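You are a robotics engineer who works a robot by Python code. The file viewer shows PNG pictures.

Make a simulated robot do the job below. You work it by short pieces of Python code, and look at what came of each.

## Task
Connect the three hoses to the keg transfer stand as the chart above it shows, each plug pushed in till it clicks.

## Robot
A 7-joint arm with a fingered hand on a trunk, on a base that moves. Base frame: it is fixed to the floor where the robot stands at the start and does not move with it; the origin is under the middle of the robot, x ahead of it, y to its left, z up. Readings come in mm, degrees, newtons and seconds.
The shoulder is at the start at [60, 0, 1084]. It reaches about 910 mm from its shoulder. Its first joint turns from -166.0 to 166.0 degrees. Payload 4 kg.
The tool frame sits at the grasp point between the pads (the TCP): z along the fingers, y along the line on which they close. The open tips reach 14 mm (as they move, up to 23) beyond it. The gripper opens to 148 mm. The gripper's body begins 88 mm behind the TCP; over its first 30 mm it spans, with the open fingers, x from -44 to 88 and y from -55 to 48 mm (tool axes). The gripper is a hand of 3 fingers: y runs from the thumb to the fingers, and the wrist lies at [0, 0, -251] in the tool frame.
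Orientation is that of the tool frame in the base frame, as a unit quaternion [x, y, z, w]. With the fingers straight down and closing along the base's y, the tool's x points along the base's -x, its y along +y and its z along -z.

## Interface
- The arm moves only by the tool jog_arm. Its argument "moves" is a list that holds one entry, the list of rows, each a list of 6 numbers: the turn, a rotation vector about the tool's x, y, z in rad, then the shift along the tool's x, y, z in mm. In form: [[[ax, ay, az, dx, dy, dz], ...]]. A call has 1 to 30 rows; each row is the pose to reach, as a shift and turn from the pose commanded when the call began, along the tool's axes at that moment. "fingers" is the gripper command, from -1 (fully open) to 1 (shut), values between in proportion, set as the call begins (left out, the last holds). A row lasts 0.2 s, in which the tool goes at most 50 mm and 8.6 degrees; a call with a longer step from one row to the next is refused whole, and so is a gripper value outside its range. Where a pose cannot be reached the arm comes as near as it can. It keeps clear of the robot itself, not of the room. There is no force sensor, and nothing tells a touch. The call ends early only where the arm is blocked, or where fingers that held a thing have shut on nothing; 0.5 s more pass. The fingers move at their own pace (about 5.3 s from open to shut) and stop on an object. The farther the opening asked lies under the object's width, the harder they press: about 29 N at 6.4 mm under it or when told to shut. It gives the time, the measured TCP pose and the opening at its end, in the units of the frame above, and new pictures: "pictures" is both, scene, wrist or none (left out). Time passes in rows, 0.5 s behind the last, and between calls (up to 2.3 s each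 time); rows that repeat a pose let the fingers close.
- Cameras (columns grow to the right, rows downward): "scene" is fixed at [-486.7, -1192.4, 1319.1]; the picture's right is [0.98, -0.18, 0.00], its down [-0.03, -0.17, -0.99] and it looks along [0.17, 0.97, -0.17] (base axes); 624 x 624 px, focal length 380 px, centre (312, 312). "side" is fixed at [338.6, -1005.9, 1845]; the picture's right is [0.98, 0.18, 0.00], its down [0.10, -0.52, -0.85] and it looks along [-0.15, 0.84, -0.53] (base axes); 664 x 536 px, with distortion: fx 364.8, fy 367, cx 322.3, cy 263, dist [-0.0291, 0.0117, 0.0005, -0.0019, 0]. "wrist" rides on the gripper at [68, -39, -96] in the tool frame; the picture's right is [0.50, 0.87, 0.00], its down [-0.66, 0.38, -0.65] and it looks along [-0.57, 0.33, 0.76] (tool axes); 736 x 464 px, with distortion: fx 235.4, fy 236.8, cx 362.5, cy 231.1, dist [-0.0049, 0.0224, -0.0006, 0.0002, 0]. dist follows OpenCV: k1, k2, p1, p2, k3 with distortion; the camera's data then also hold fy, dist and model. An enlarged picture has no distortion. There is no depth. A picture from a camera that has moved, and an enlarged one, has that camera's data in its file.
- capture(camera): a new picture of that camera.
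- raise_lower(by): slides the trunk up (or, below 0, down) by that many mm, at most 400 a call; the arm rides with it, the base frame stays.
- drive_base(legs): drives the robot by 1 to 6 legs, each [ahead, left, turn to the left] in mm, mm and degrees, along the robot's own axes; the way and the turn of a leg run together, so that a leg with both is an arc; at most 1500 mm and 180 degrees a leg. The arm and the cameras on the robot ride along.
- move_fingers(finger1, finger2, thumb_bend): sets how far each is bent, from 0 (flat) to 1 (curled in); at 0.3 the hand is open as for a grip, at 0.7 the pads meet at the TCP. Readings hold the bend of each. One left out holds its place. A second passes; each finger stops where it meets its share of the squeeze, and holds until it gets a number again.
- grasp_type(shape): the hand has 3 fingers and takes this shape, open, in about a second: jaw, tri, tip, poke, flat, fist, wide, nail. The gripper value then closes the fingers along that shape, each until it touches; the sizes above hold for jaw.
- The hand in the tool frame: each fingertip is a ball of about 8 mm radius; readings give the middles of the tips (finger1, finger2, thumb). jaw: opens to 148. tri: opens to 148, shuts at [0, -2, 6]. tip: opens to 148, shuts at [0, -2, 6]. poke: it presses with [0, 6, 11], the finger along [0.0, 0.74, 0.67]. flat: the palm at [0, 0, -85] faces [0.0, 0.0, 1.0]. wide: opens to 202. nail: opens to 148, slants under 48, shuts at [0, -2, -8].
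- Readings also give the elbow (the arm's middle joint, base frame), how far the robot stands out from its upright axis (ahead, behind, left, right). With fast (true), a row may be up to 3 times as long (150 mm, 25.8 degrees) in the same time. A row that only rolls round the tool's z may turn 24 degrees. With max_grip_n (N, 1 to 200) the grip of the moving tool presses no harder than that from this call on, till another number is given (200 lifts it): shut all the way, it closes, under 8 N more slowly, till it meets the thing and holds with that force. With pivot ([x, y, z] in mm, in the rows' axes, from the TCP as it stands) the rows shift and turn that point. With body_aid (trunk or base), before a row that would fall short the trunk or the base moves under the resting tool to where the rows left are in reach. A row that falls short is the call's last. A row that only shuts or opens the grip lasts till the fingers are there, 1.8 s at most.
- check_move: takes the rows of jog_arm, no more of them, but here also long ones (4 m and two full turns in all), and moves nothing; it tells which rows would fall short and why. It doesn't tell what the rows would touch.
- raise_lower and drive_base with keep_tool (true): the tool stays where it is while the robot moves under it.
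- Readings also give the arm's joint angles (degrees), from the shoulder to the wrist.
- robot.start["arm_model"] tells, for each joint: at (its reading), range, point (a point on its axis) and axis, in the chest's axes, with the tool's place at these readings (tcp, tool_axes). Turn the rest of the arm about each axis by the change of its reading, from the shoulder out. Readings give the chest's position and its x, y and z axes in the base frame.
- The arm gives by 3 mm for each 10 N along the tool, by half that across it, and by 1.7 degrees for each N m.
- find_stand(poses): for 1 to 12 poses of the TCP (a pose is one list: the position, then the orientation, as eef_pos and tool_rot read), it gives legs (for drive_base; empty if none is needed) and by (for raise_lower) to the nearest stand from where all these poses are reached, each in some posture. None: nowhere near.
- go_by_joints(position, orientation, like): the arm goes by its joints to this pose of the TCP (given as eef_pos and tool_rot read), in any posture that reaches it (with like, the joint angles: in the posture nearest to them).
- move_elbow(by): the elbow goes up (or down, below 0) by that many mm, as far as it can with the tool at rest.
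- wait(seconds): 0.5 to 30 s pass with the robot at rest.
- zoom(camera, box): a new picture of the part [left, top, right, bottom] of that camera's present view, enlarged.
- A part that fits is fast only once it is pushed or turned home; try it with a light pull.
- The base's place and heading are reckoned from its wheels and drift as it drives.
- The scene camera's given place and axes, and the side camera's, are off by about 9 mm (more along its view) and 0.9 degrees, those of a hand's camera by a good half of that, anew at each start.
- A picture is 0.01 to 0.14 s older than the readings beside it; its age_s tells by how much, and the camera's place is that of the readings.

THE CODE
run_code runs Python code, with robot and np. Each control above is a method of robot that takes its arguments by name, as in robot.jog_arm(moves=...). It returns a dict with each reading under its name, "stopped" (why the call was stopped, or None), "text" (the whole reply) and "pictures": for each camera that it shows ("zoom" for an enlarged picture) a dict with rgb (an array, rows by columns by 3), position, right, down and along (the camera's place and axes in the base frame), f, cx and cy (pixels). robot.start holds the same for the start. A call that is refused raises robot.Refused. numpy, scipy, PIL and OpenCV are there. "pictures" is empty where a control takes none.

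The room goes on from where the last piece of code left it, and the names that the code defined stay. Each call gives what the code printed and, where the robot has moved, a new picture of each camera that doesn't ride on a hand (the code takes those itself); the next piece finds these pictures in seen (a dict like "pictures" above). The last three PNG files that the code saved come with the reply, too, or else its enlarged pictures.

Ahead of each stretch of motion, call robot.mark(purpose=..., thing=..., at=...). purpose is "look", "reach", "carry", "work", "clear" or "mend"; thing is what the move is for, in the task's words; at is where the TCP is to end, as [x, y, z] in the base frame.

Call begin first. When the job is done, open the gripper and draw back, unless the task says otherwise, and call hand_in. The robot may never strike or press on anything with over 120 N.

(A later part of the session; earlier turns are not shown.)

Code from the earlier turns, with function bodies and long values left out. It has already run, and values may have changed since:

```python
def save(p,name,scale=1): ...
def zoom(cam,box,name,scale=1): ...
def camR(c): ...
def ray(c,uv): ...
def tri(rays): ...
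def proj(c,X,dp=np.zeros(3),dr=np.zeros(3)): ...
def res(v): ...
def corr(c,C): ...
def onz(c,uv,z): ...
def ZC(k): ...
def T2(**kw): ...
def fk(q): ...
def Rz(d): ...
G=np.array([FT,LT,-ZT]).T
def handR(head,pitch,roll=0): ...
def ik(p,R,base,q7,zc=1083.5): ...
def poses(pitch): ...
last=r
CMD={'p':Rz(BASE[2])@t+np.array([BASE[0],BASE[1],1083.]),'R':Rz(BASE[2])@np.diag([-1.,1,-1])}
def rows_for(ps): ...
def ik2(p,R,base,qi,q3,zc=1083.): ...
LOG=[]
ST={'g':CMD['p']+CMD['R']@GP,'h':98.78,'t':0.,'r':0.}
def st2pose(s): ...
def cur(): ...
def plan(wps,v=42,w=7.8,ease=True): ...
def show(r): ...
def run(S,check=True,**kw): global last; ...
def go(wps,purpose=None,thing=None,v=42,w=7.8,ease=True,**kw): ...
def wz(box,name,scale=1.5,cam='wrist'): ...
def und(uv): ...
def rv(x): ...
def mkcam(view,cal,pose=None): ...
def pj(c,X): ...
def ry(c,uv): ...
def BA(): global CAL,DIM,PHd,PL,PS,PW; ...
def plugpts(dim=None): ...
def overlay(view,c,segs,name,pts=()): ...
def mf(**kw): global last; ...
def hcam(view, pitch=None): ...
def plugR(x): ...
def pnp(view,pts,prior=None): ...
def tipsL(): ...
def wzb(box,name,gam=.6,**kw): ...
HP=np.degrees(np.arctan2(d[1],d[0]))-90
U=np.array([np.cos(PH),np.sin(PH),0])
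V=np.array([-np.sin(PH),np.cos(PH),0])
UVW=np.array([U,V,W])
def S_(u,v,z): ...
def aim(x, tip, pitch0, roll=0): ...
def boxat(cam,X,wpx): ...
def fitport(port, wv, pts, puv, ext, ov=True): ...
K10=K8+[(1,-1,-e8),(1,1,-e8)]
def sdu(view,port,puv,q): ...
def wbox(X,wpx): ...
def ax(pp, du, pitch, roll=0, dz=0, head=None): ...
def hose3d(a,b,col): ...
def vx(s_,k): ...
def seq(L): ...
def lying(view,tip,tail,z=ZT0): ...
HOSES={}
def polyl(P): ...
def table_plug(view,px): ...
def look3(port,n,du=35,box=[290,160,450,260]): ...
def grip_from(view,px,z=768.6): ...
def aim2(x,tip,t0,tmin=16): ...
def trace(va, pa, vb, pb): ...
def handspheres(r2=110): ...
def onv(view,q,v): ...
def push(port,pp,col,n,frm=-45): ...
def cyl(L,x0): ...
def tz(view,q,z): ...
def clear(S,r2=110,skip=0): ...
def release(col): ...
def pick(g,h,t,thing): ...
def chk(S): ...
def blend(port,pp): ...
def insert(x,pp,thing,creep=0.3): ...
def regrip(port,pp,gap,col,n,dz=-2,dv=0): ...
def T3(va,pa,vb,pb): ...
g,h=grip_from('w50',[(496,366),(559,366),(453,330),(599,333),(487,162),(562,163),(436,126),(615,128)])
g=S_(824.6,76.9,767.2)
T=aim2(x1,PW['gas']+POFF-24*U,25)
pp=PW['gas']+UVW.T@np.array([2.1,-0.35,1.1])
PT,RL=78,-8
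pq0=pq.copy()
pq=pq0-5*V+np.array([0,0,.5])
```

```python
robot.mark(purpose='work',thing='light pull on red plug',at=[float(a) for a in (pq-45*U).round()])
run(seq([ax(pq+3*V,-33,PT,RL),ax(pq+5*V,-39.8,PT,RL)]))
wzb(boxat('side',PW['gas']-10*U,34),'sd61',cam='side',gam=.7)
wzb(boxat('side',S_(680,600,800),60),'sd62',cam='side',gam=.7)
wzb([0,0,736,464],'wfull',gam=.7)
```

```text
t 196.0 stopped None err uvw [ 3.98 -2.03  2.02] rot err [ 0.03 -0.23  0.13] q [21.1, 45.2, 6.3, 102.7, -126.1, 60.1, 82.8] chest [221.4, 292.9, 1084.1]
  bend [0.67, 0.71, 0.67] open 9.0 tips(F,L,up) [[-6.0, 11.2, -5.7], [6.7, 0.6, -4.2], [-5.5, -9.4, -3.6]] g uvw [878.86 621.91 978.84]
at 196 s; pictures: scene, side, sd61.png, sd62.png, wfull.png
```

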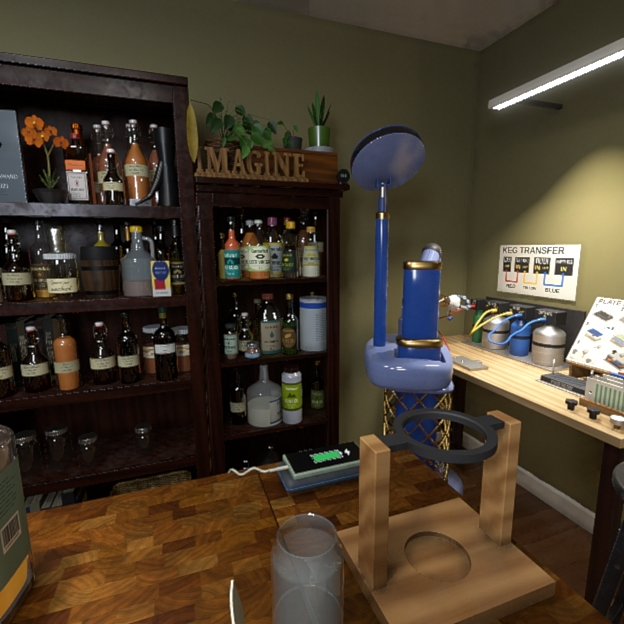

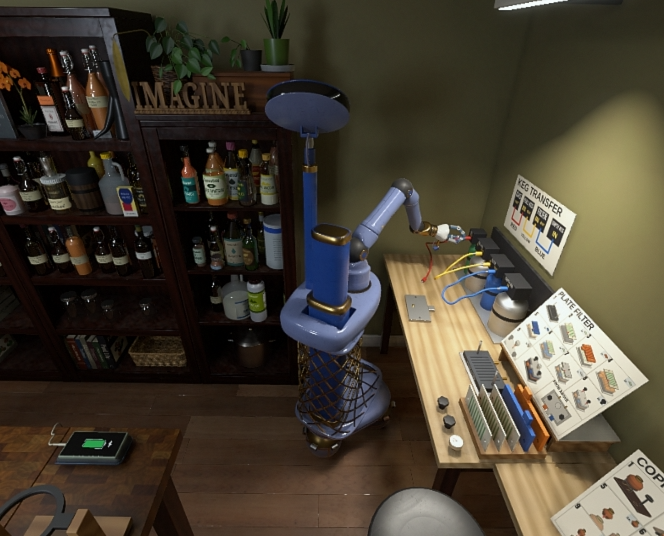

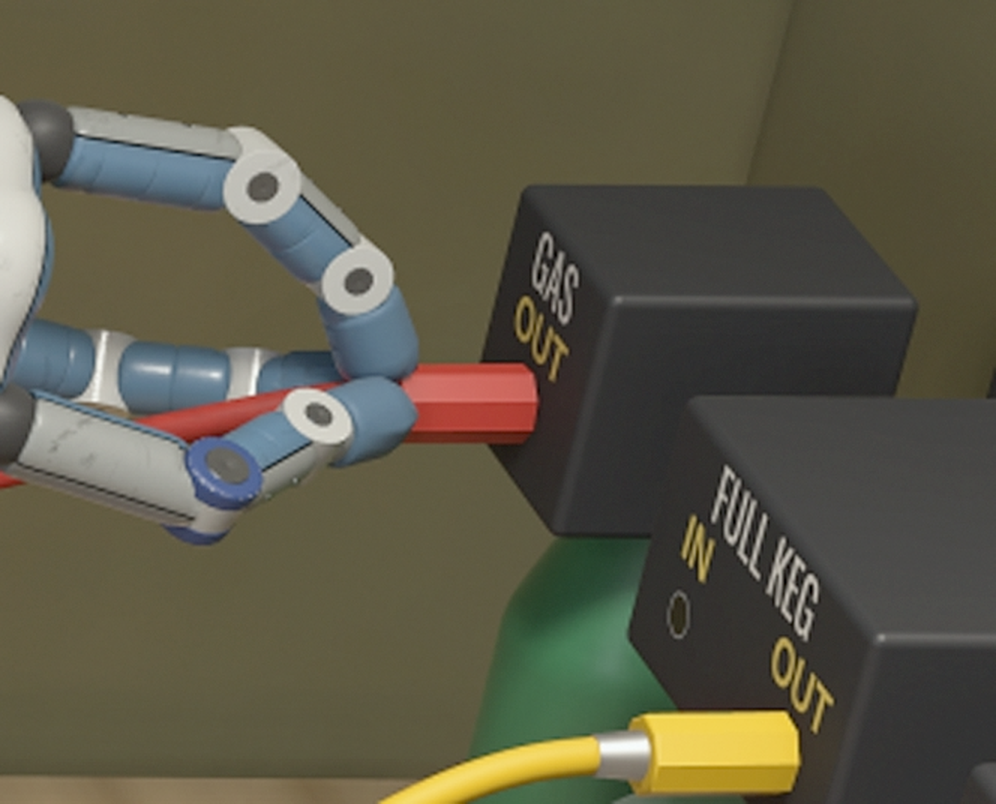

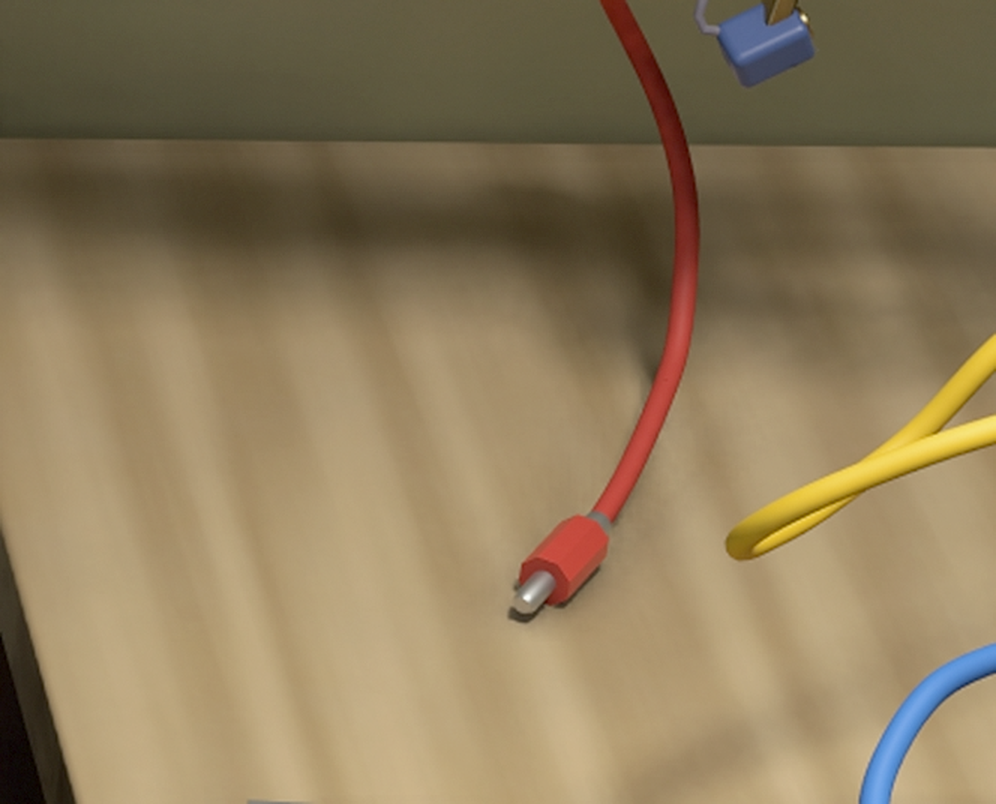

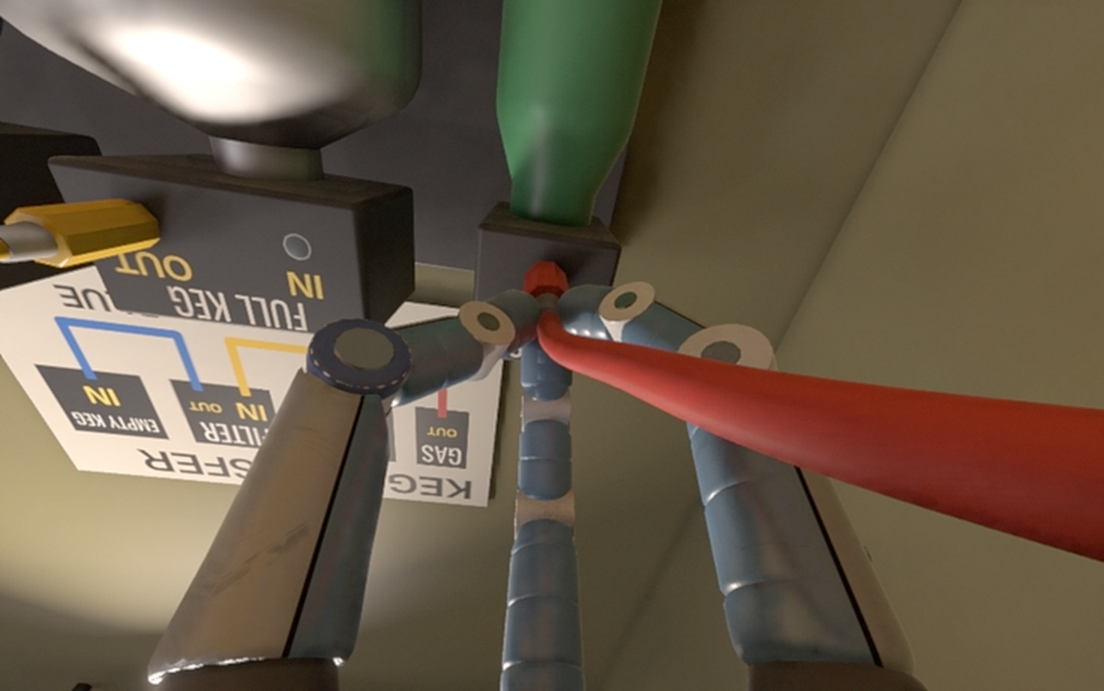

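```python
g3,h3=lying('sd62',(520,606),(604,517))
A=trace('scfull',[(530,310),(470,335),(400,360),(345,375)],'sdfull',[(700,227),(600,238),(500,252),(430,256),(370,255)])
B=trace('scfull',[(340,510),(375,555),(400,610)],'sdfull',[(380,295),(405,350),(413,420),(405,500),(382,570)])
print(A.round(),B.round(),tz('sd62',(660,405),770))
```

```text
len 64.8 head -118.0 g uvw [700.5  561.44 769.2 ]
[[827. 626. 977.   0.]
 [799. 650. 958.   0.]
 [760. 671. 941.   0.]
 [730. 690. 929.   0.]] [[749. 711. 829.   0.]
 [741. 663. 809.   0.]
 [727. 619. 783.   0.]] [750.43 648.66 770.  ]
at 196 s; pictures: none, as the robot has not moved
```

```python
HOSES['rlo']=polyl([(720,595,777),(727,619,783),(741,663,806),(745,711,829)])
HOSES['rup']=polyl([(745,711,829),(727,730,870),(720,715,910),(737,690,929),(767,671,941),(806,650,958),(835,628,977),(870,622,984),(919,622,984)])
g3=S_(699,558,771);h3=-120
import io,contextlib
best=[]
for (u1,v1,z1,ha) in((720,560,1040,-20),(700,560,1040,-35),(700,545,1020,-45),(680,560,1030,-55)):
  for (u2,v2,z2,hb) in((675,555,850,-70),(660,545,850,-90),(665,535,830,-100),(680,545,830,-85)):
    WP=[(S_(862,610,1072),HP,50,RL/2),(S_(u1,v1,z1),ha,25),(S_(u2,v2,z2),hb,22),(g3+[0,0,40],h3,22)]
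    S=plan(WP,v=38)
    with contextlib.redirect_stdout(io.StringIO()): c_=clear(S,skip=3)
    best.append((min(c_['rup'],c_['ya'],c_['yb'],c_['rlo']),len(S),(u1,v1,z1,ha,u2,v2,z2,hb),{k:v for k,v in c_.items() if v<40},WP))
best.sort(key=lambda b:(-b[0],b[1]))
for b in best[:8]: print(b[:4])
WP=best[0][4];S=plan(WP,v=38);print(chk(S))
clear(np.array([np.r_[g3,h3,22,0]]))
```

```text
(28, 22, (700, 545, 1020, -45, 665, 535, 830, -100), {'table': 39, 'rup': 28})
(27, 22, (680, 560, 1030, -55, 665, 535, 830, -100), {'table': 39, 'rup': 27})
(26, 22, (700, 560, 1040, -35, 665, 535, 830, -100), {'table': 39, 'rup': 26})
(26, 23, (720, 560, 1040, -20, 665, 535, 830, -100), {'table': 39, 'rup': 26})
(22, 22, (700, 545, 1020, -45, 680, 545, 830, -85), {'table': 39, 'rup': 22})
(21, 22, (700, 560, 1040, -35, 680, 545, 830, -85), {'table': 39, 'rup': 21})
(21, 22, (700, 545, 1020, -45, 660, 545, 850, -90), {'table': 39, 'rup': 21})
(21, 22, (680, 560, 1030, -55, 660, 545, 850, -90), {'table': 39, 'rup': 21})
every row is in reach
1 rows; clearance {'table': (-1, 0), 'rlo': (23, 0), 'rup': (22, 0)}
at 196 s; pictures: scene, side
```

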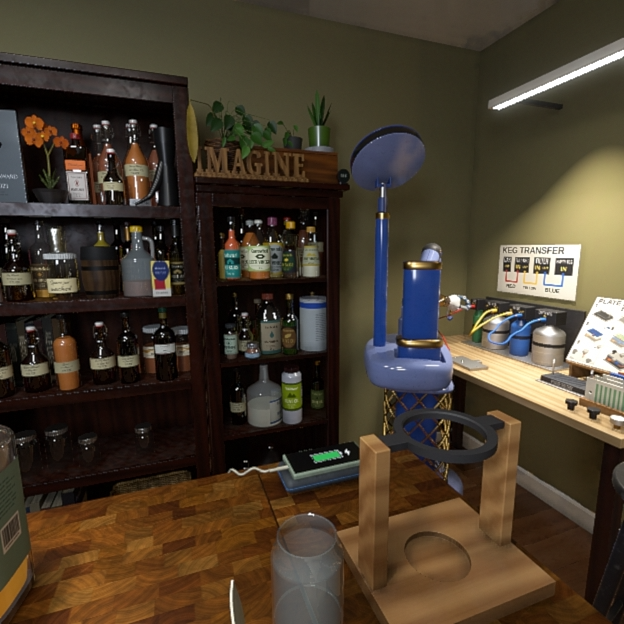

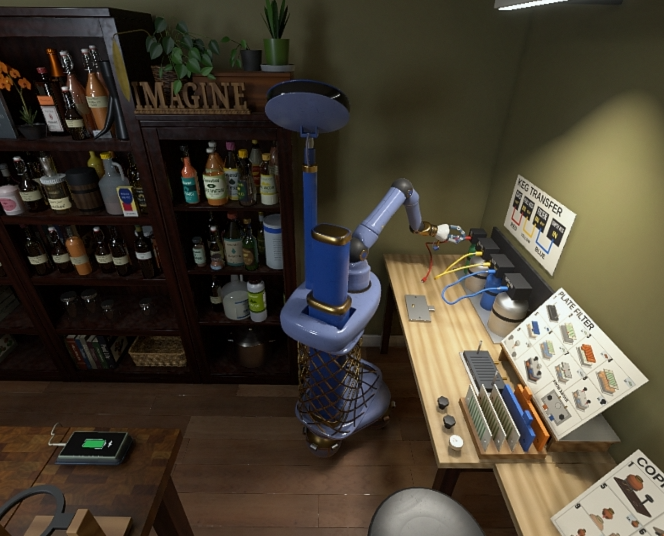

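```python
release('red')
go(WP,'reach','second plug of the red hose',v=38)
wzb(wbox(g3,200)+np.array([0,15,0,15]),'w63',gam=.7)
wzb(boxat('side',S_(720,580,860),90),'sd63',cam='side',gam=.7)
```

```text
t 197.3 stopped None err uvw [-1.05 -1.22  2.52] rot err [-0.06  0.05 -0.06] q [20.9, 45.1, 6.4, 102.9, -125.5, 60.3, 82.5] chest [219.5, 293.2, 1083.7]
  bend [0.61, 0.39, 0.61] open 28.0 tips(F,L,up) [[-13.0, 21.7, -6.2], [64.7, 0.1, -10.8], [-12.4, -20.4, -6.6]] g uvw [878.86 621.91 978.84]
t 202.2 stopped None err uvw [ 0.59 -1.78  1.02] rot err [-0.2   0.18 -0.34] q [30.4, 55.5, 8.4, 77.4, -13.5, 69.8, 111.9] chest [219.9, 292.9, 1082.9]
  bend [0.61, 0.03, 0.61] open 28.0 tips(F,L,up) [[-13.0, 21.7, -6.2], [112.6, -0.2, 13.5], [-12.4, -20.4, -6.6]] g uvw [699. 558. 811.]
at 202 s; pictures: scene, side, w63.png, sd63.png
```

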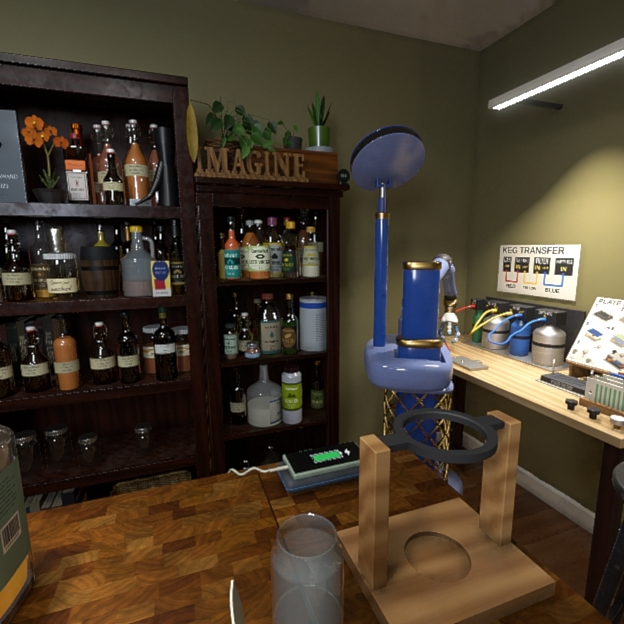

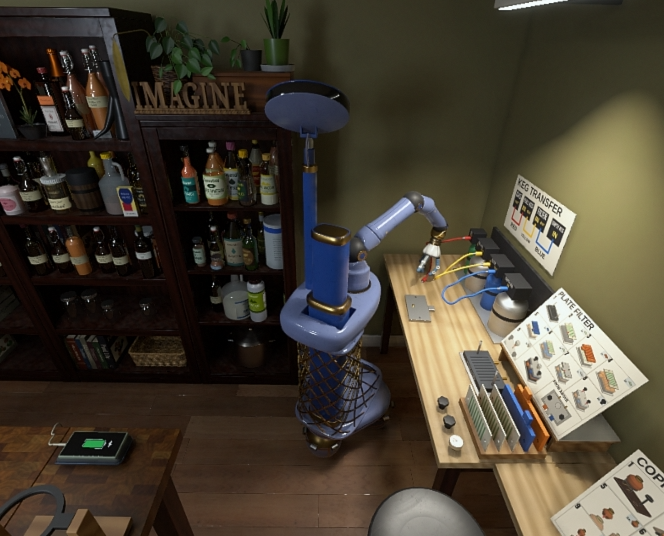

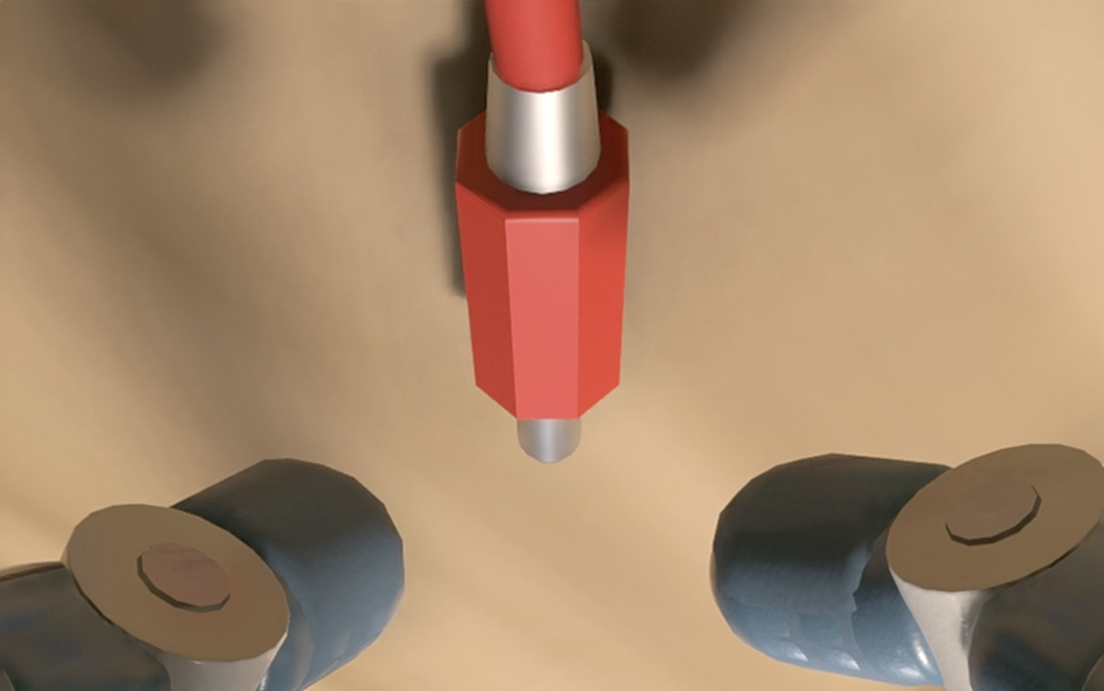

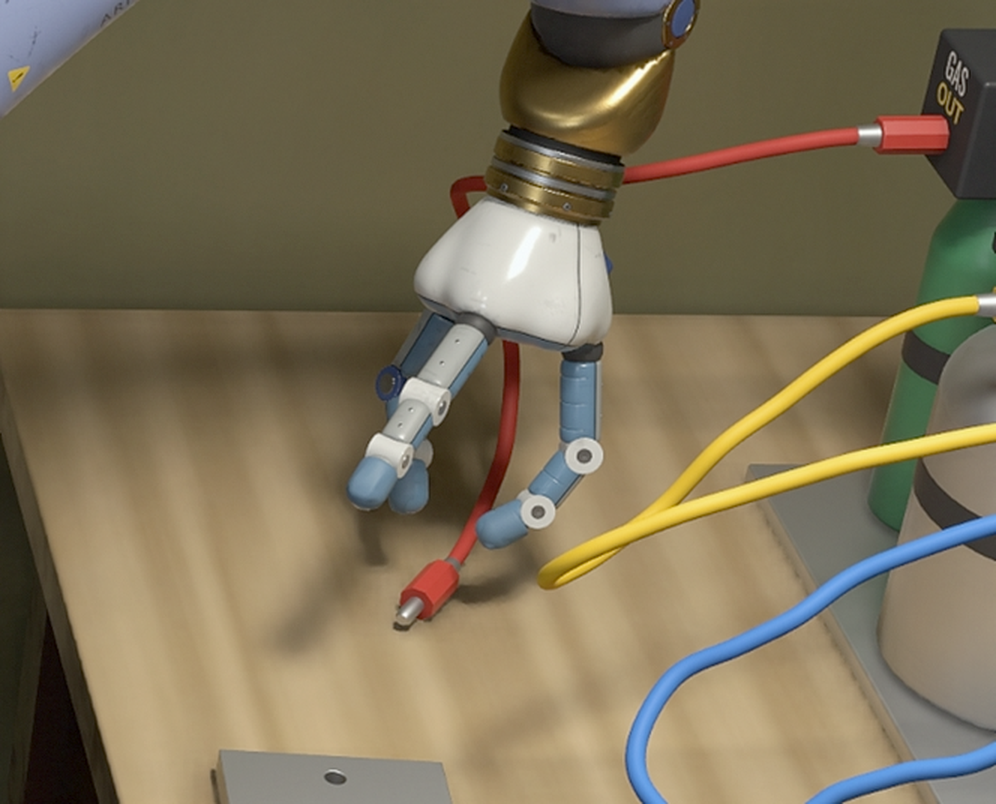

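```python
px=[(516,418),(578,418),(476,385),(619,385),(505,219),(579,219),(456,184),(630,184),(459,130),(627,130)]
x=pnp('w63',list(zip(K10,px)))
g,h=grip_from('w63',px[:8]);print(UVW@g,h, UVW@(ST['g']+Rz(ST['h'])@x[:3]))
T=aim2(np.array([3,0,-4,-4,2,0.]),PW['fkin']+UVW.T@np.array([1.8,-1,1])-20*U,25)
HOSES.pop('rlo')
WP=[(S_(680,540,830),-95,25),(S_(705,535,900),-25,27),(S_(790,524,1000),T[1],T[2]+4),T]
S=plan(WP,v=38);clear(S,skip=2);print(chk(S))
```

```text
plug x,y,z,yaw,noseup,roll [ -0.07  -1.01 -43.51   1.13  -2.76   0.19] rms 0.87
plug x,y,z,yaw,noseup,roll [  0.24  -0.98 -43.79   1.12  -2.64   0.33] rms 0.82
plug x,y,z,yaw,noseup,roll [  3.78  -1.03 -47.35   1.13  -0.03   0.  ] rms 2.06
g uvw [695.82 555.71 763.65] head -118.8657314612971
Traceback (most recent call last):
  File "code117", line 3, in <module>
    g,h=grip_from('w63',px[:8]);print(UVW@g,h, UVW@(ST['g']+Rz(ST['h'])@x[:3]))
        ~~~~~~~~~^^^^^^^^^^^^^^
  File "code49", line 5, in grip_from
    assert abs(g[2]-ZT0)<5
           ^^^^^^^^^^^^^^^
AssertionError
at 202 s; pictures: none, as the robot has not moved
```

```python
g=ST['g']+Rz(ST['h'])@np.array([-1.0,-1.0,0]);g[2]=768.8;h=ST['h']+1.1
T=aim2(np.array([3,0,-4,-4,0,0.]),PW['fkin']+UVW.T@np.array([1.8,-1,1])-20*U,23)
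HOSES.pop('rlo',None)
WP=[(S_(680,540,830),-95,25),(S_(705,535,900),-25,27),(S_(790,524,1000),T[1],T[2]+4),T]
S=plan(WP,v=38);clear(S,skip=2);t_=chk(S);print(t_)
assert t_.startswith('every')
pick(g,h,23,'second plug of the red hose')
wzb([280,140,460,260],'w64',gam=.7)
```

```text
20 rows; clearance {'heads': (16, 19), 'kegs': (42, 19), 'ya': (25, 19), 'rup': (29, 3)}
every row is in reach
t 203.4 stopped None err uvw [-1.12 -1.55  2.  ] rot err [-0.06 -0.07  0.06] q [29.2, 60.9, 7.5, 75.1, -14.0, 67.3, 111.5] chest [219.8, 293.0, 1083.0]
  bend [0.61, 0.03, 0.61] open 27.5 tips(F,L,up) [[-11.6, 21.3, -6.1], [112.6, -0.2, 13.5], [-12.4, -20.4, -6.6]] g uvw [698.85 559.41 768.8 ]
t 204.7 stopped None err uvw [-0.7  -2.12  1.5 ] rot err [-0.05 -0.18  0.07] q [29.2, 60.8, 7.4, 75.2, -14.1, 67.2, 111.6] chest [219.9, 293.0, 1082.8]
  bend [0.67, 0.03, 0.62] open 14.2 tips(F,L,up) [[-3.8, 10.0, -9.4], [112.6, -0.2, 13.5], [-9.7, -17.5, -5.7]] g uvw [698.85 559.41 768.8 ]
[[  6.49  10.04  -0.94]
 [104.66  -0.22  65.61]
 [ -0.35 -17.52   0.18]]
at 205 s; pictures: scene, side, w64.png
```

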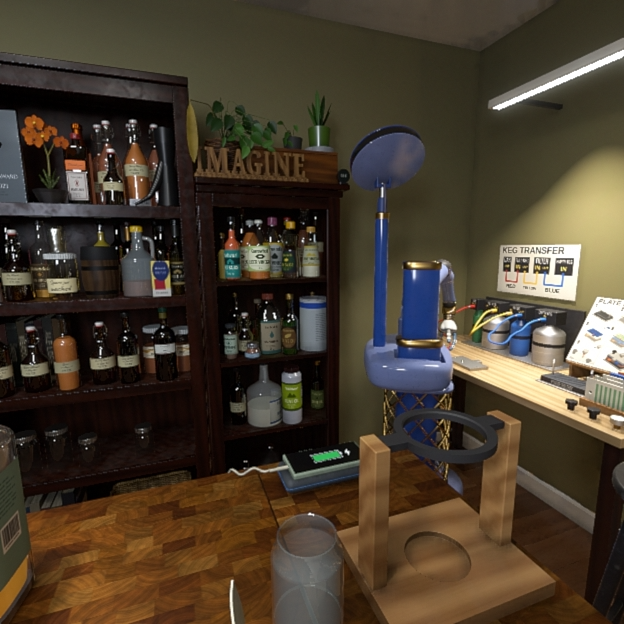

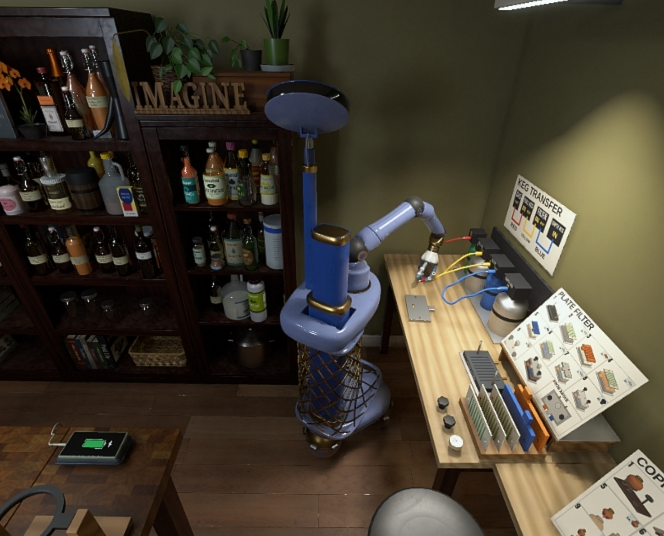

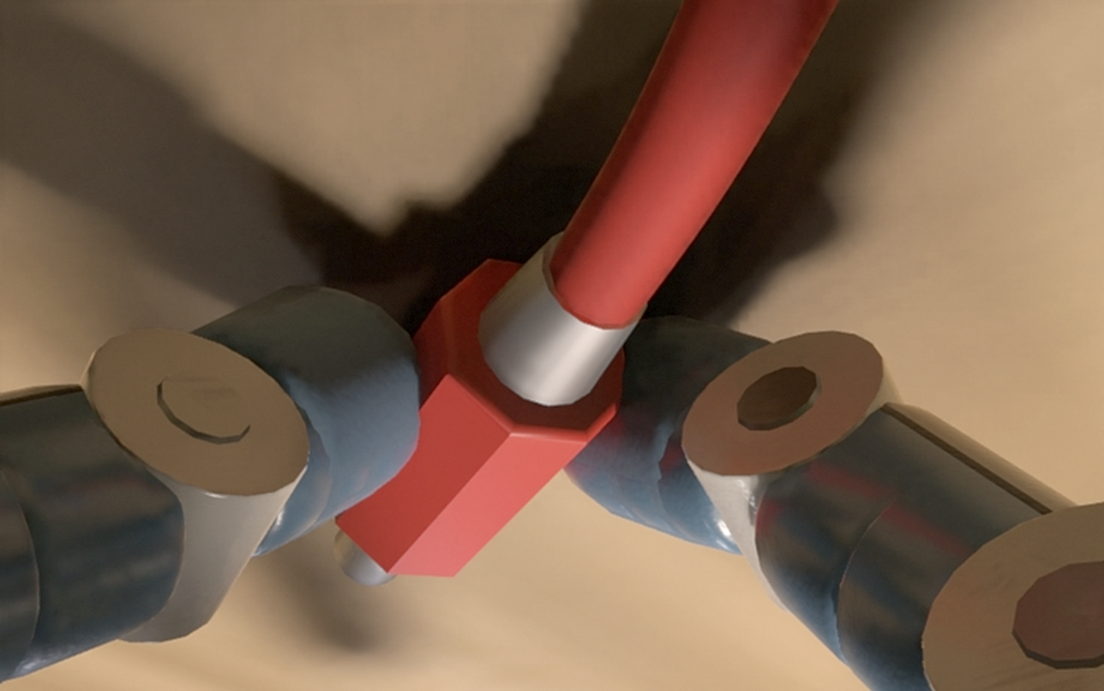

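```python
x=pnp('w64',[(K10[0],(387,572)),(K10[1],(453,576)),(K10[2],(336,521)),(K10[4],(511,434)),(K10[5],(587,443)),(K10[6],(446,375)),(K10[7],(617,412)),(K10[8],(440,298))])
for c,r in LOG:
    if r['opening']<17 and r['bend'][1]<.45: print(r['clock'],(UVW@c['p']).round(),r['bend'],r['opening'],(np.array(r['fingertips'])@G).round(1)[[0,2]].tolist())
print(last['text'])
wzb(boxat('side',S_(699,559,790),34),'sd64',cam='side',gam=.7)
```

```text
plug x,y,z,yaw,noseup,roll [  9.77  -1.76  -2.01 -23.73   0.29  -5.21] rms 4.08
16.7 [712. 531. 909.] [0.59, 0.04, 0.69] 13.3 [[-11.0, 20.4, -13.6], [-1.7, -3.1, -1.6]]
21.0 [848. 356. 996.] [0.59, 0.04, 0.69] 13.2 [[-12.5, 20.8, -12.4], [-1.7, -3.1, -1.6]]
22.4 [878. 353. 996.] [0.59, 0.04, 0.69] 13.2 [[-12.5, 20.8, -12.4], [-1.7, -3.1, -1.6]]
24.0 [902. 354. 996.] [0.59, 0.04, 0.68] 13.3 [[-17.3, 18.3, -14.1], [-2.0, -3.5, -1.3]]
24.8 [909. 355. 998.] [0.59, 0.04, 0.68] 13.6 [[-17.5, 17.4, -12.2], [-2.4, -4.2, -2.2]]
29.5 [894. 361. 993.] [0.65, 0.04, 0.66] 15.3 [[-1.6, 17.6, -7.2], [-7.0, -12.0, -4.2]]
30.6 [906. 361. 993.] [0.65, 0.04, 0.67] 12.5 [[-12.8, 11.9, -6.4], [-7.8, -14.5, -8.2]]
31.9 [896. 361. 993.] [0.64, 0.04, 0.68] 15.1 [[-11.0, 13.7, -6.8], [-9.3, -14.7, -9.0]]
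34.2 [885. 361. 994.] [0.64, 0.04, 0.7] 11.8 [[-16.2, 13.6, -6.3], [-6.3, -10.2, -8.5]]
36.7 [892. 360. 994.] [0.64, 0.04, 0.7] 9.8 [[-12.2, 14.8, -7.1], [-4.8, -9.3, -6.7]]
60.0 [863. 462. 996.] [0.65, 0.03, 0.62] 15.2 [[-6.3, 13.1, -6.7], [-9.2, -16.7, -4.2]]
63.5 [737. 494. 779.] [0.67, 0.03, 0.64] 5.6 [[-6.3, 11.7, -6.4], [-4.0, -6.8, 2.3]]
64.9 [739. 497. 792.] [0.7, 0.03, 0.63] 4.5 [[-5.1, 4.6, -6.1], [-8.5, -14.5, -2.9]]
70.2 [752. 501. 909.] [0.64, 0.03, 0.7] 14.2 [[-7.6, 16.5, -8.2], [-7.6, -12.7, -10.9]]
72.9 [873. 460. 999.] [0.64, 0.03, 0.7] 14.2 [[-7.6, 16.5, -8.2], [-7.6, -12.7, -10.9]]
74.7 [899. 461. 998.] [0.64, 0.03, 0.7] 14.3 [[-9.7, 14.7, -7.8], [-7.4, -13.8, -10.8]]
75.8 [ 907.  460. 1000.] [0.64, 0.03, 0.7] 13.3 [[-9.7, 14.7, -7.8], [-7.0, -13.7, -10.7]]
95.9 [ 737.  620. 1321.] [0.64, 0.02, 0.66] 12.5 [[-6.9, 14.8, -11.6], [-7.1, -11.9, -5.0]]
113.3 [ 721.   85. 1299.] [0.64, 0.02, 0.66] 12.5 [[-6.9, 14.8, -11.6], [-7.1, -11.9, -5.0]]
114.8 [ 741.  120. 1273.] [0.64, 0.02, 0.66] 12.5 [[-6.9, 14.8, -11.6], [-7.6, -12.4, -4.9]]
119.1 [872. 302. 998.] [0.64, 0.02, 0.66] 12.5 [[-5.5, 14.1, -9.4], [-7.6, -12.4, -4.9]]
120.7 [897. 301. 997.] [0.64, 0.02, 0.66] 12.5 [[-5.7, 13.3, -9.8], [-7.6, -12.4, -4.9]]
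141.1 [865. 173. 995.] [0.64, 0.02, 0.68] 14.0 [[-7.2, 14.0, -11.1], [-8.7, -15.1, -9.2]]
143.3 [899. 172. 995.] [0.64, 0.02, 0.68] 13.9 [[-8.2, 12.8, -11.8], [-8.7, -15.1, -9.2]]
164.1 [ 709.   95. 1356.] [0.63, 0.03, 0.7] 12.9 [[-8.5, 14.6, -10.7], [-8.4, -13.6, -10.5]]
184.3 [ 862.  620. 1001.] [0.63, 0.03, 0.7] 12.8 [[-8.5, 14.6, -10.7], [-8.4, -13.6, -10.5]]
186.1 [ 900.  622. 1001.] [0.63, 0.03, 0.7] 13.0 [[-10.6, 14.0, -10.6], [-8.4, -14.3, -11.4]]
clock: 204.7
eef_pos: [598.8, 654.6, 779.5]
tool_rot: [0.944, 0.263, -0.138, 0.143]
opening: 14.2
shape: fingers
bend: [0.67, 0.03, 0.62]
fingertips: [[8.3, 6.8, 9.4], [-97.6, 56.1, -13.5], [-0.4, -20.0, 5.7]]
joint angles: [29.2, 60.8, 7.4, 75.2, -14.1, 67.2, 111.6]
elbow: [477.5, 551.9, 1214.1]
trunk travel left (down, up): [-519.0, 71.0]
robot x, y, heading: [216.3, 293.0, 69.0]
stands out: [629.0, 337.0, 338.0, 311.0]
chest position: [219.9, 293.0, 1082.8]
chest axes: [[0.3622, 0.9321, -0.0001], [-0.9321, 0.3622, 0.0], [0.0, 0.0001, 1.0]]
at 205 s; pictures: sd64.png
```

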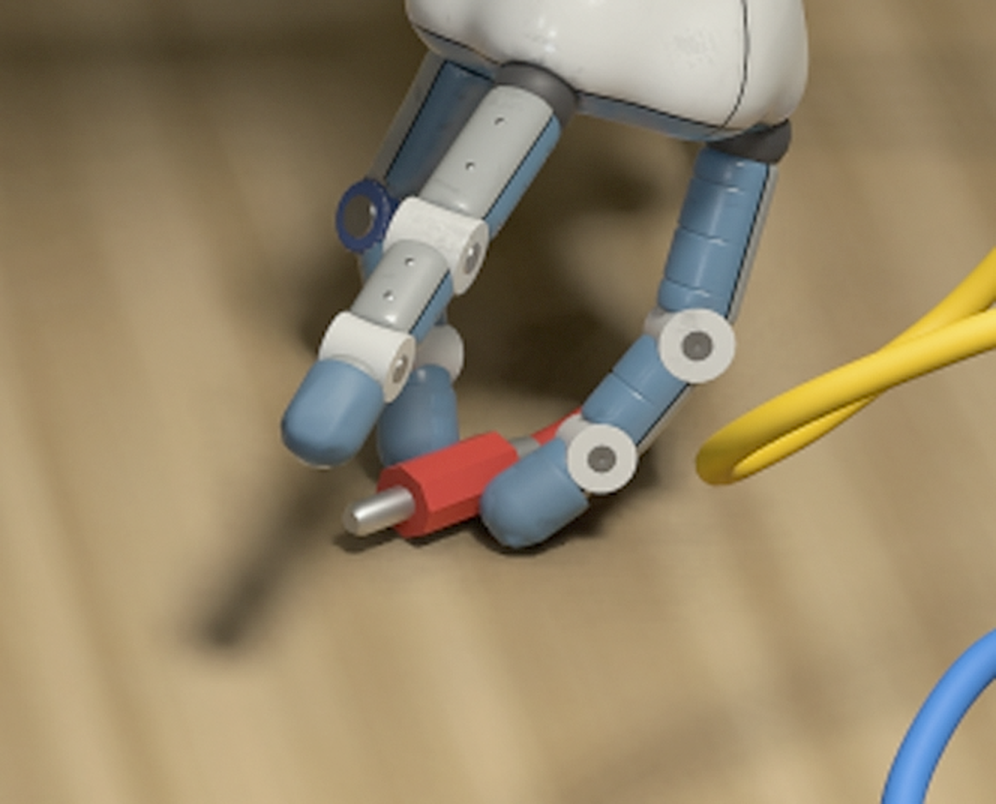

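```python
robot.mark(purpose='reach',thing='second plug of the red hose',at=[float(a) for a in CMD['p'].round()])
mf(thumb_bend=0.69);print(tipsL())
wzb([280,140,460,260],'w65',gam=.7)
```

```text
t 206.4 stopped None err uvw [-1.27 -0.61  2.8 ] rot err [ 0.16 -0.05  0.02] q [29.2, 60.7, 7.6, 75.1, -13.9, 67.3, 111.4] chest [219.7, 293.0, 1082.9]
  bend [0.64, 0.03, 0.7] open 12.4 tips(F,L,up) [[-2.7, 15.4, -10.0], [112.6, -0.2, 13.5], [-7.4, -11.7, -8.3]] g uvw [698.85 559.41 768.8 ]
[[  7.77  15.39  -1.05]
 [104.66  -0.22  65.61]
 [  2.72 -11.65  -1.34]]
at 206 s; pictures: scene, side, w65.png
```

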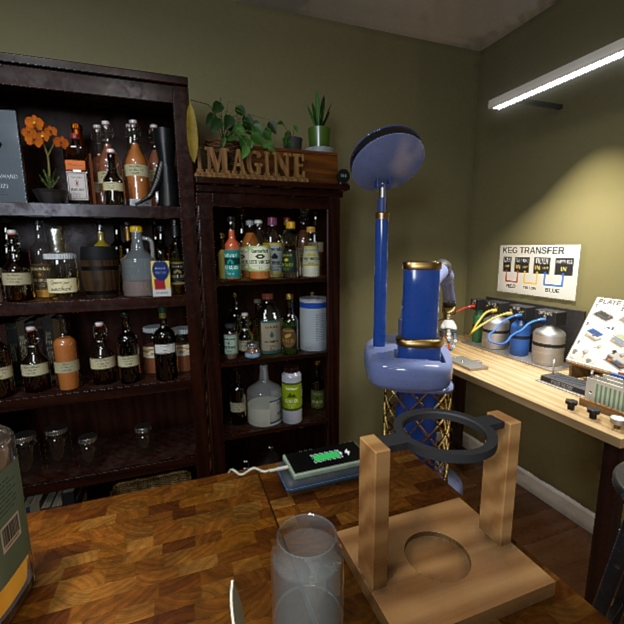

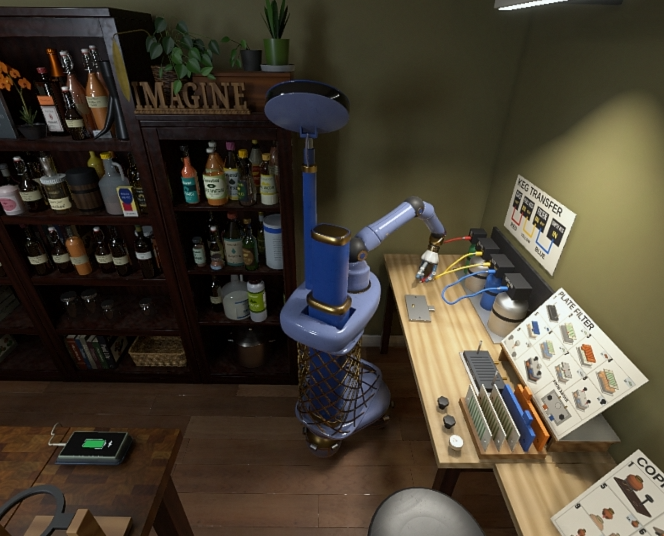

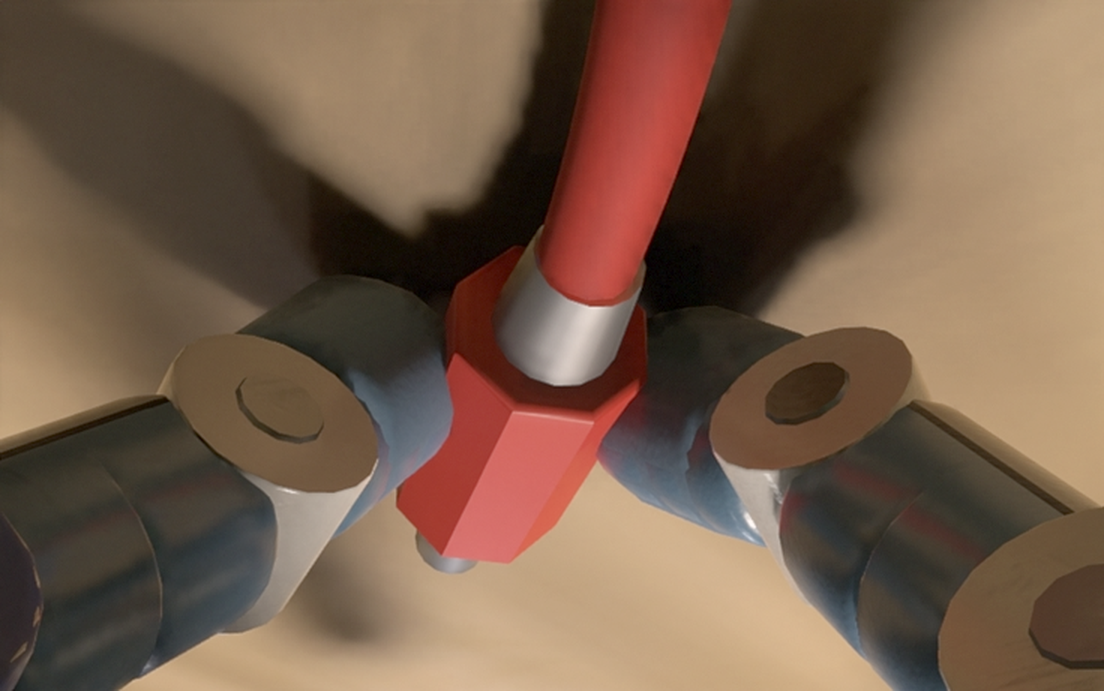

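```python
x=pnp('w65',list(zip(K10,[(441,555),(511,562),(397,505),(556,523),(513,412),(595,421),(457,353),(644,385),(456,286),(646,311)])))
x1=x.copy();x1[3]=x[3]*.6;x1[4]+=2;x1[0]-=1.5;x1[2]-=1.5
T=aim2(x1,PW['fkin']+UVW.T@np.array([1.8,-1,1])-22*U,23);print(UVW@T[0],T[1:])
WP=[(g+[0,0,35],h+3,23),(S_(680,540,830),-92,25),(S_(705,535,900),-25,27),(S_(790,524,1005),T[1],T[2]+5),T]
S=plan(WP,v=38);c_=clear(S,skip=2);t_=chk(S);print(t_)
assert t_.startswith('every') and min(c_[k] for k in('heads','ya','yb','kegs'))>9
go(WP,'carry','second plug of the red hose to FULL KEG IN',v=38)
look3('fkin','66',35)
```

```text
plug x,y,z,yaw,noseup,roll [  8.99   1.52  -3.53 -13.18  -1.13  -0.03] rms 1.72
[855.84 519.92 990.44] (np.float64(16.950637892611017), np.float64(22.126202159814046), 0)
21 rows; clearance {'heads': (15, 20), 'ya': (24, 20), 'rup': (33, 3)}
every row is in reach
t 211.1 stopped None err uvw [-0.41 -1.24 -0.13] rot err [-0.01  0.12 -0.05] q [59.9, 36.5, 34.5, 84.8, -36.7, 47.2, -21.2] chest [219.9, 293.0, 1082.6]
  bend [0.64, 0.03, 0.7] open 12.4 tips(F,L,up) [[-2.7, 15.4, -10.0], [112.6, -0.2, 13.5], [-6.4, -11.7, -8.3]] g uvw [855.84 519.92 990.44]
at 211 s; pictures: scene, side, sd66.png, sc66.png, w66.png
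```

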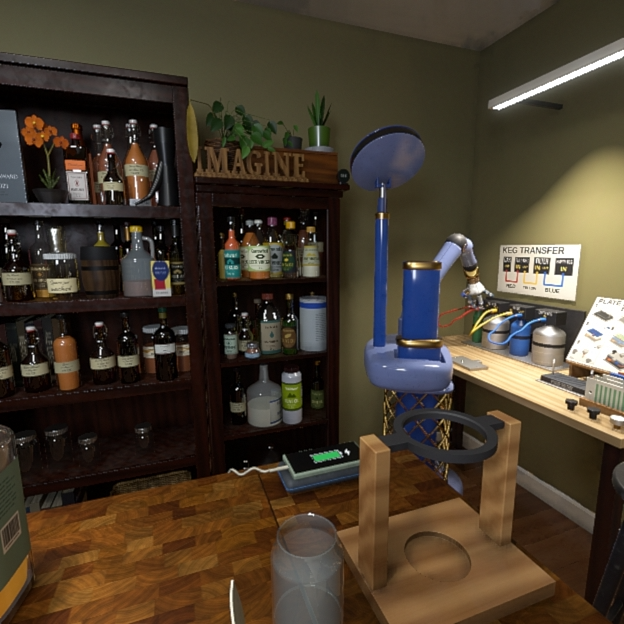

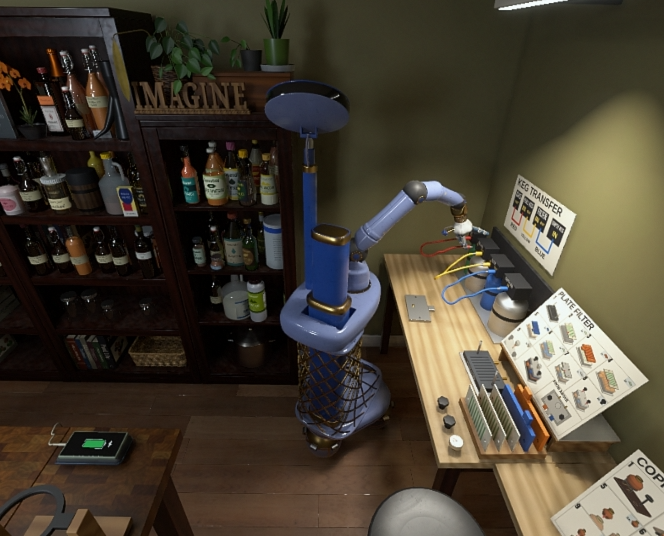

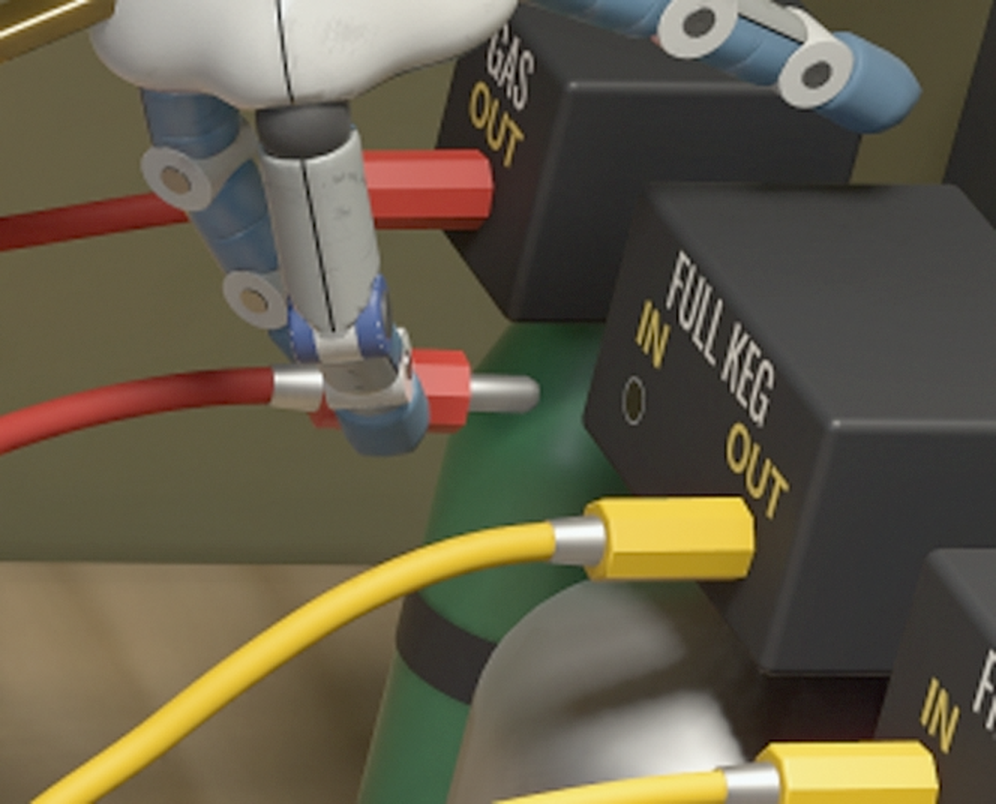

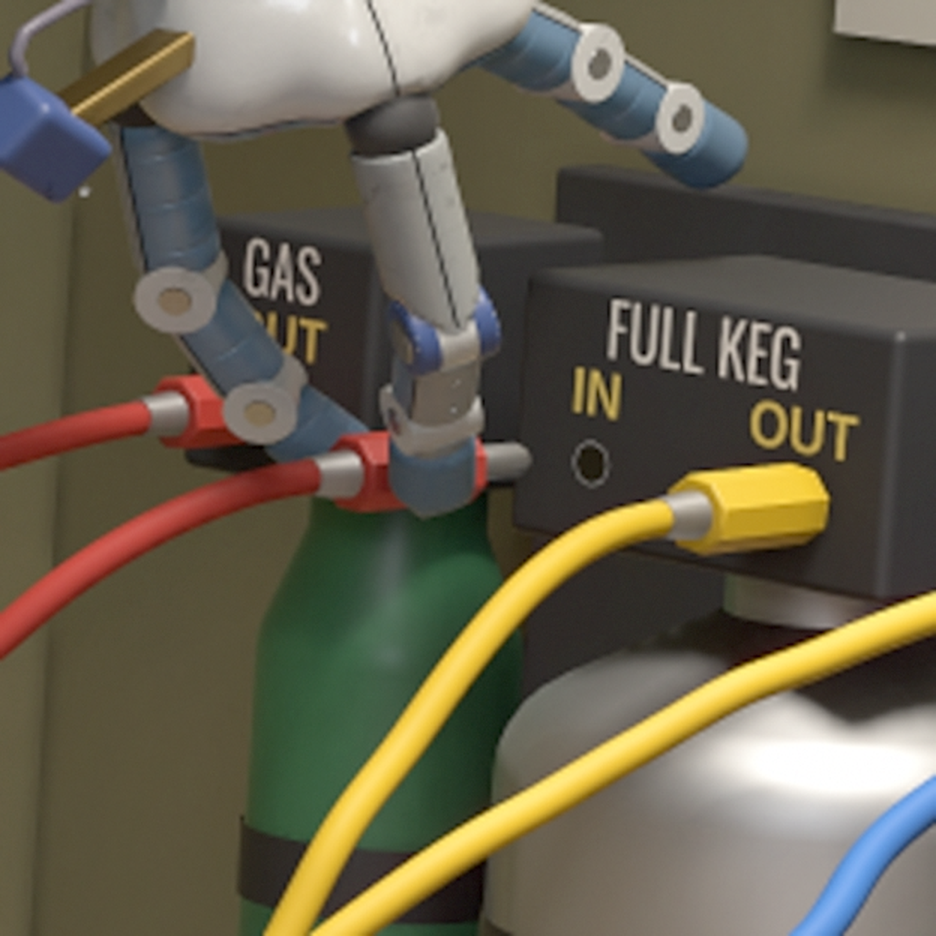

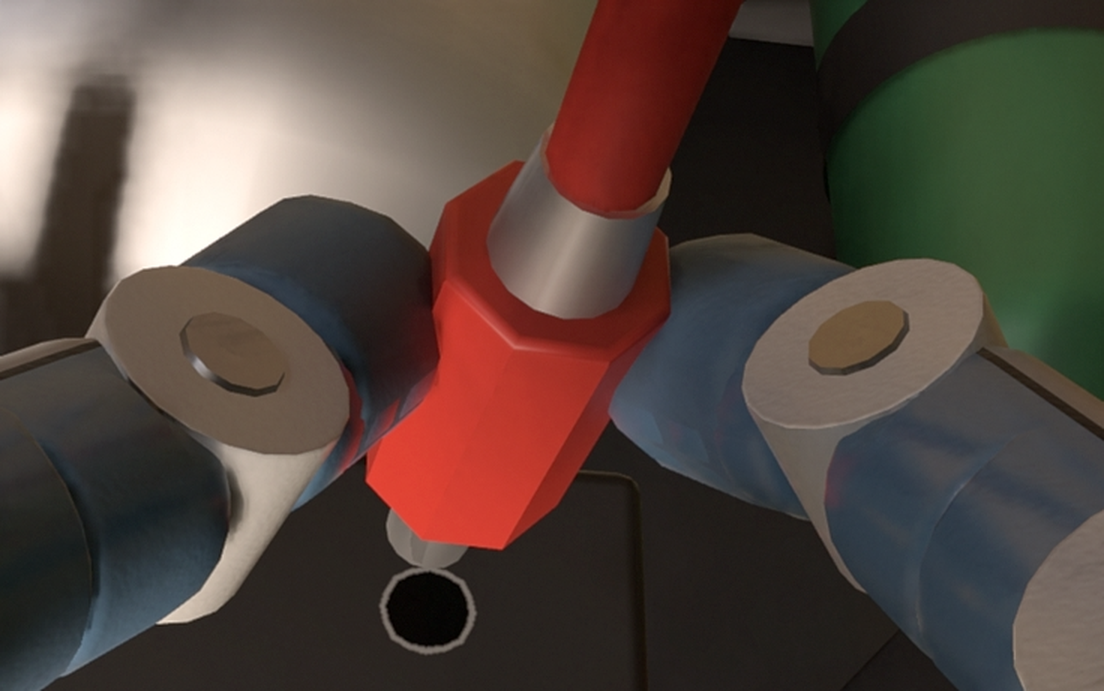

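```python
HOSES['rup']=polyl([(760,640,935),(806,630,960),(835,625,977),(870,622,984),(919,622,984)])
px=[(419,539),(503,549),(366,480),(556,505),(514,349),(610,362),(446,281),(670,316),(446,203),(667,236)]
x,pp=fitport('fkin','w66',list(zip(K10,px)),(427.5,609.5),[('sd66',(633.5,400),[(57.5,(541,394)),(44,(470,393)),(1.5,(273,387))]),('sc66',(591,464),[(53.5,(517,461)),(0,(312,478))])])
pb=blend('fkin',pp)
```

```text
plug [  8.47   1.75  -3.04 -14.25   1.54  -0.29] cost 8.0 rot [-0.03 -0.24  0.4 ]
tip-port uvw [-21.92  -3.24   3.11] yaw err -6.3 port offset uvw [ 2.5  -1.42  0.97]
[ 0.82  0.08 -0.58 -0.25 -0.05  0.44 -0.24 -0.29 -0.17  0.04 -0.12  0.26 -0.47 -0.17  0.68 -0.42 -0.15 -0.49 -0.13  0.44  0.39  0.19  1.14 -0.87  0.49 -0.07
 -0.59  1.    0.06  0.46  2.2  -0.34  0.31 -0.43 -1.46 -0.26 -1.2   0.43]
offset used [ 1.9  -1.55  0.78]
at 211 s; pictures: none, as the robot has not moved
```

```python
pp=PW['fkin']+UVW.T@np.array([2.2,-1.45,0.9])
c_=clear(seq([aim2(x,pp+d_*U,ST['t']) for d_ in(-15,0,11.5)]))
assert min(c_.values())>6
insert(x,pp,'second red plug into FULL KEG IN')
look3('fkin','67',10)
```

```text
3 rows; clearance {'heads': (10, 0), 'kegs': (28, 2), 'ya': (14, 2)}
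left tilt 0.0 from -21.6226645216972
6 rows; clearance {'heads': (10, 5), 'kegs': (28, 5), 'ya': (14, 5)}
t 212.9 stopped None err uvw [-0.63 -2.4   0.01] rot err [-0.01  0.24 -0.15] q [61.1, 43.4, 36.8, 73.8, -35.1, 52.7, -33.6] chest [219.8, 293.0, 1082.6]
  bend [0.64, 0.03, 0.7] open 12.4 tips(F,L,up) [[-3.0, 15.5, -10.9], [112.6, -0.2, 13.5], [-6.4, -11.7, -8.3]] g uvw [889.19 518.24 988.51]
at 213 s; pictures: scene, side, sd67.png, sc67.png, w67.png
```

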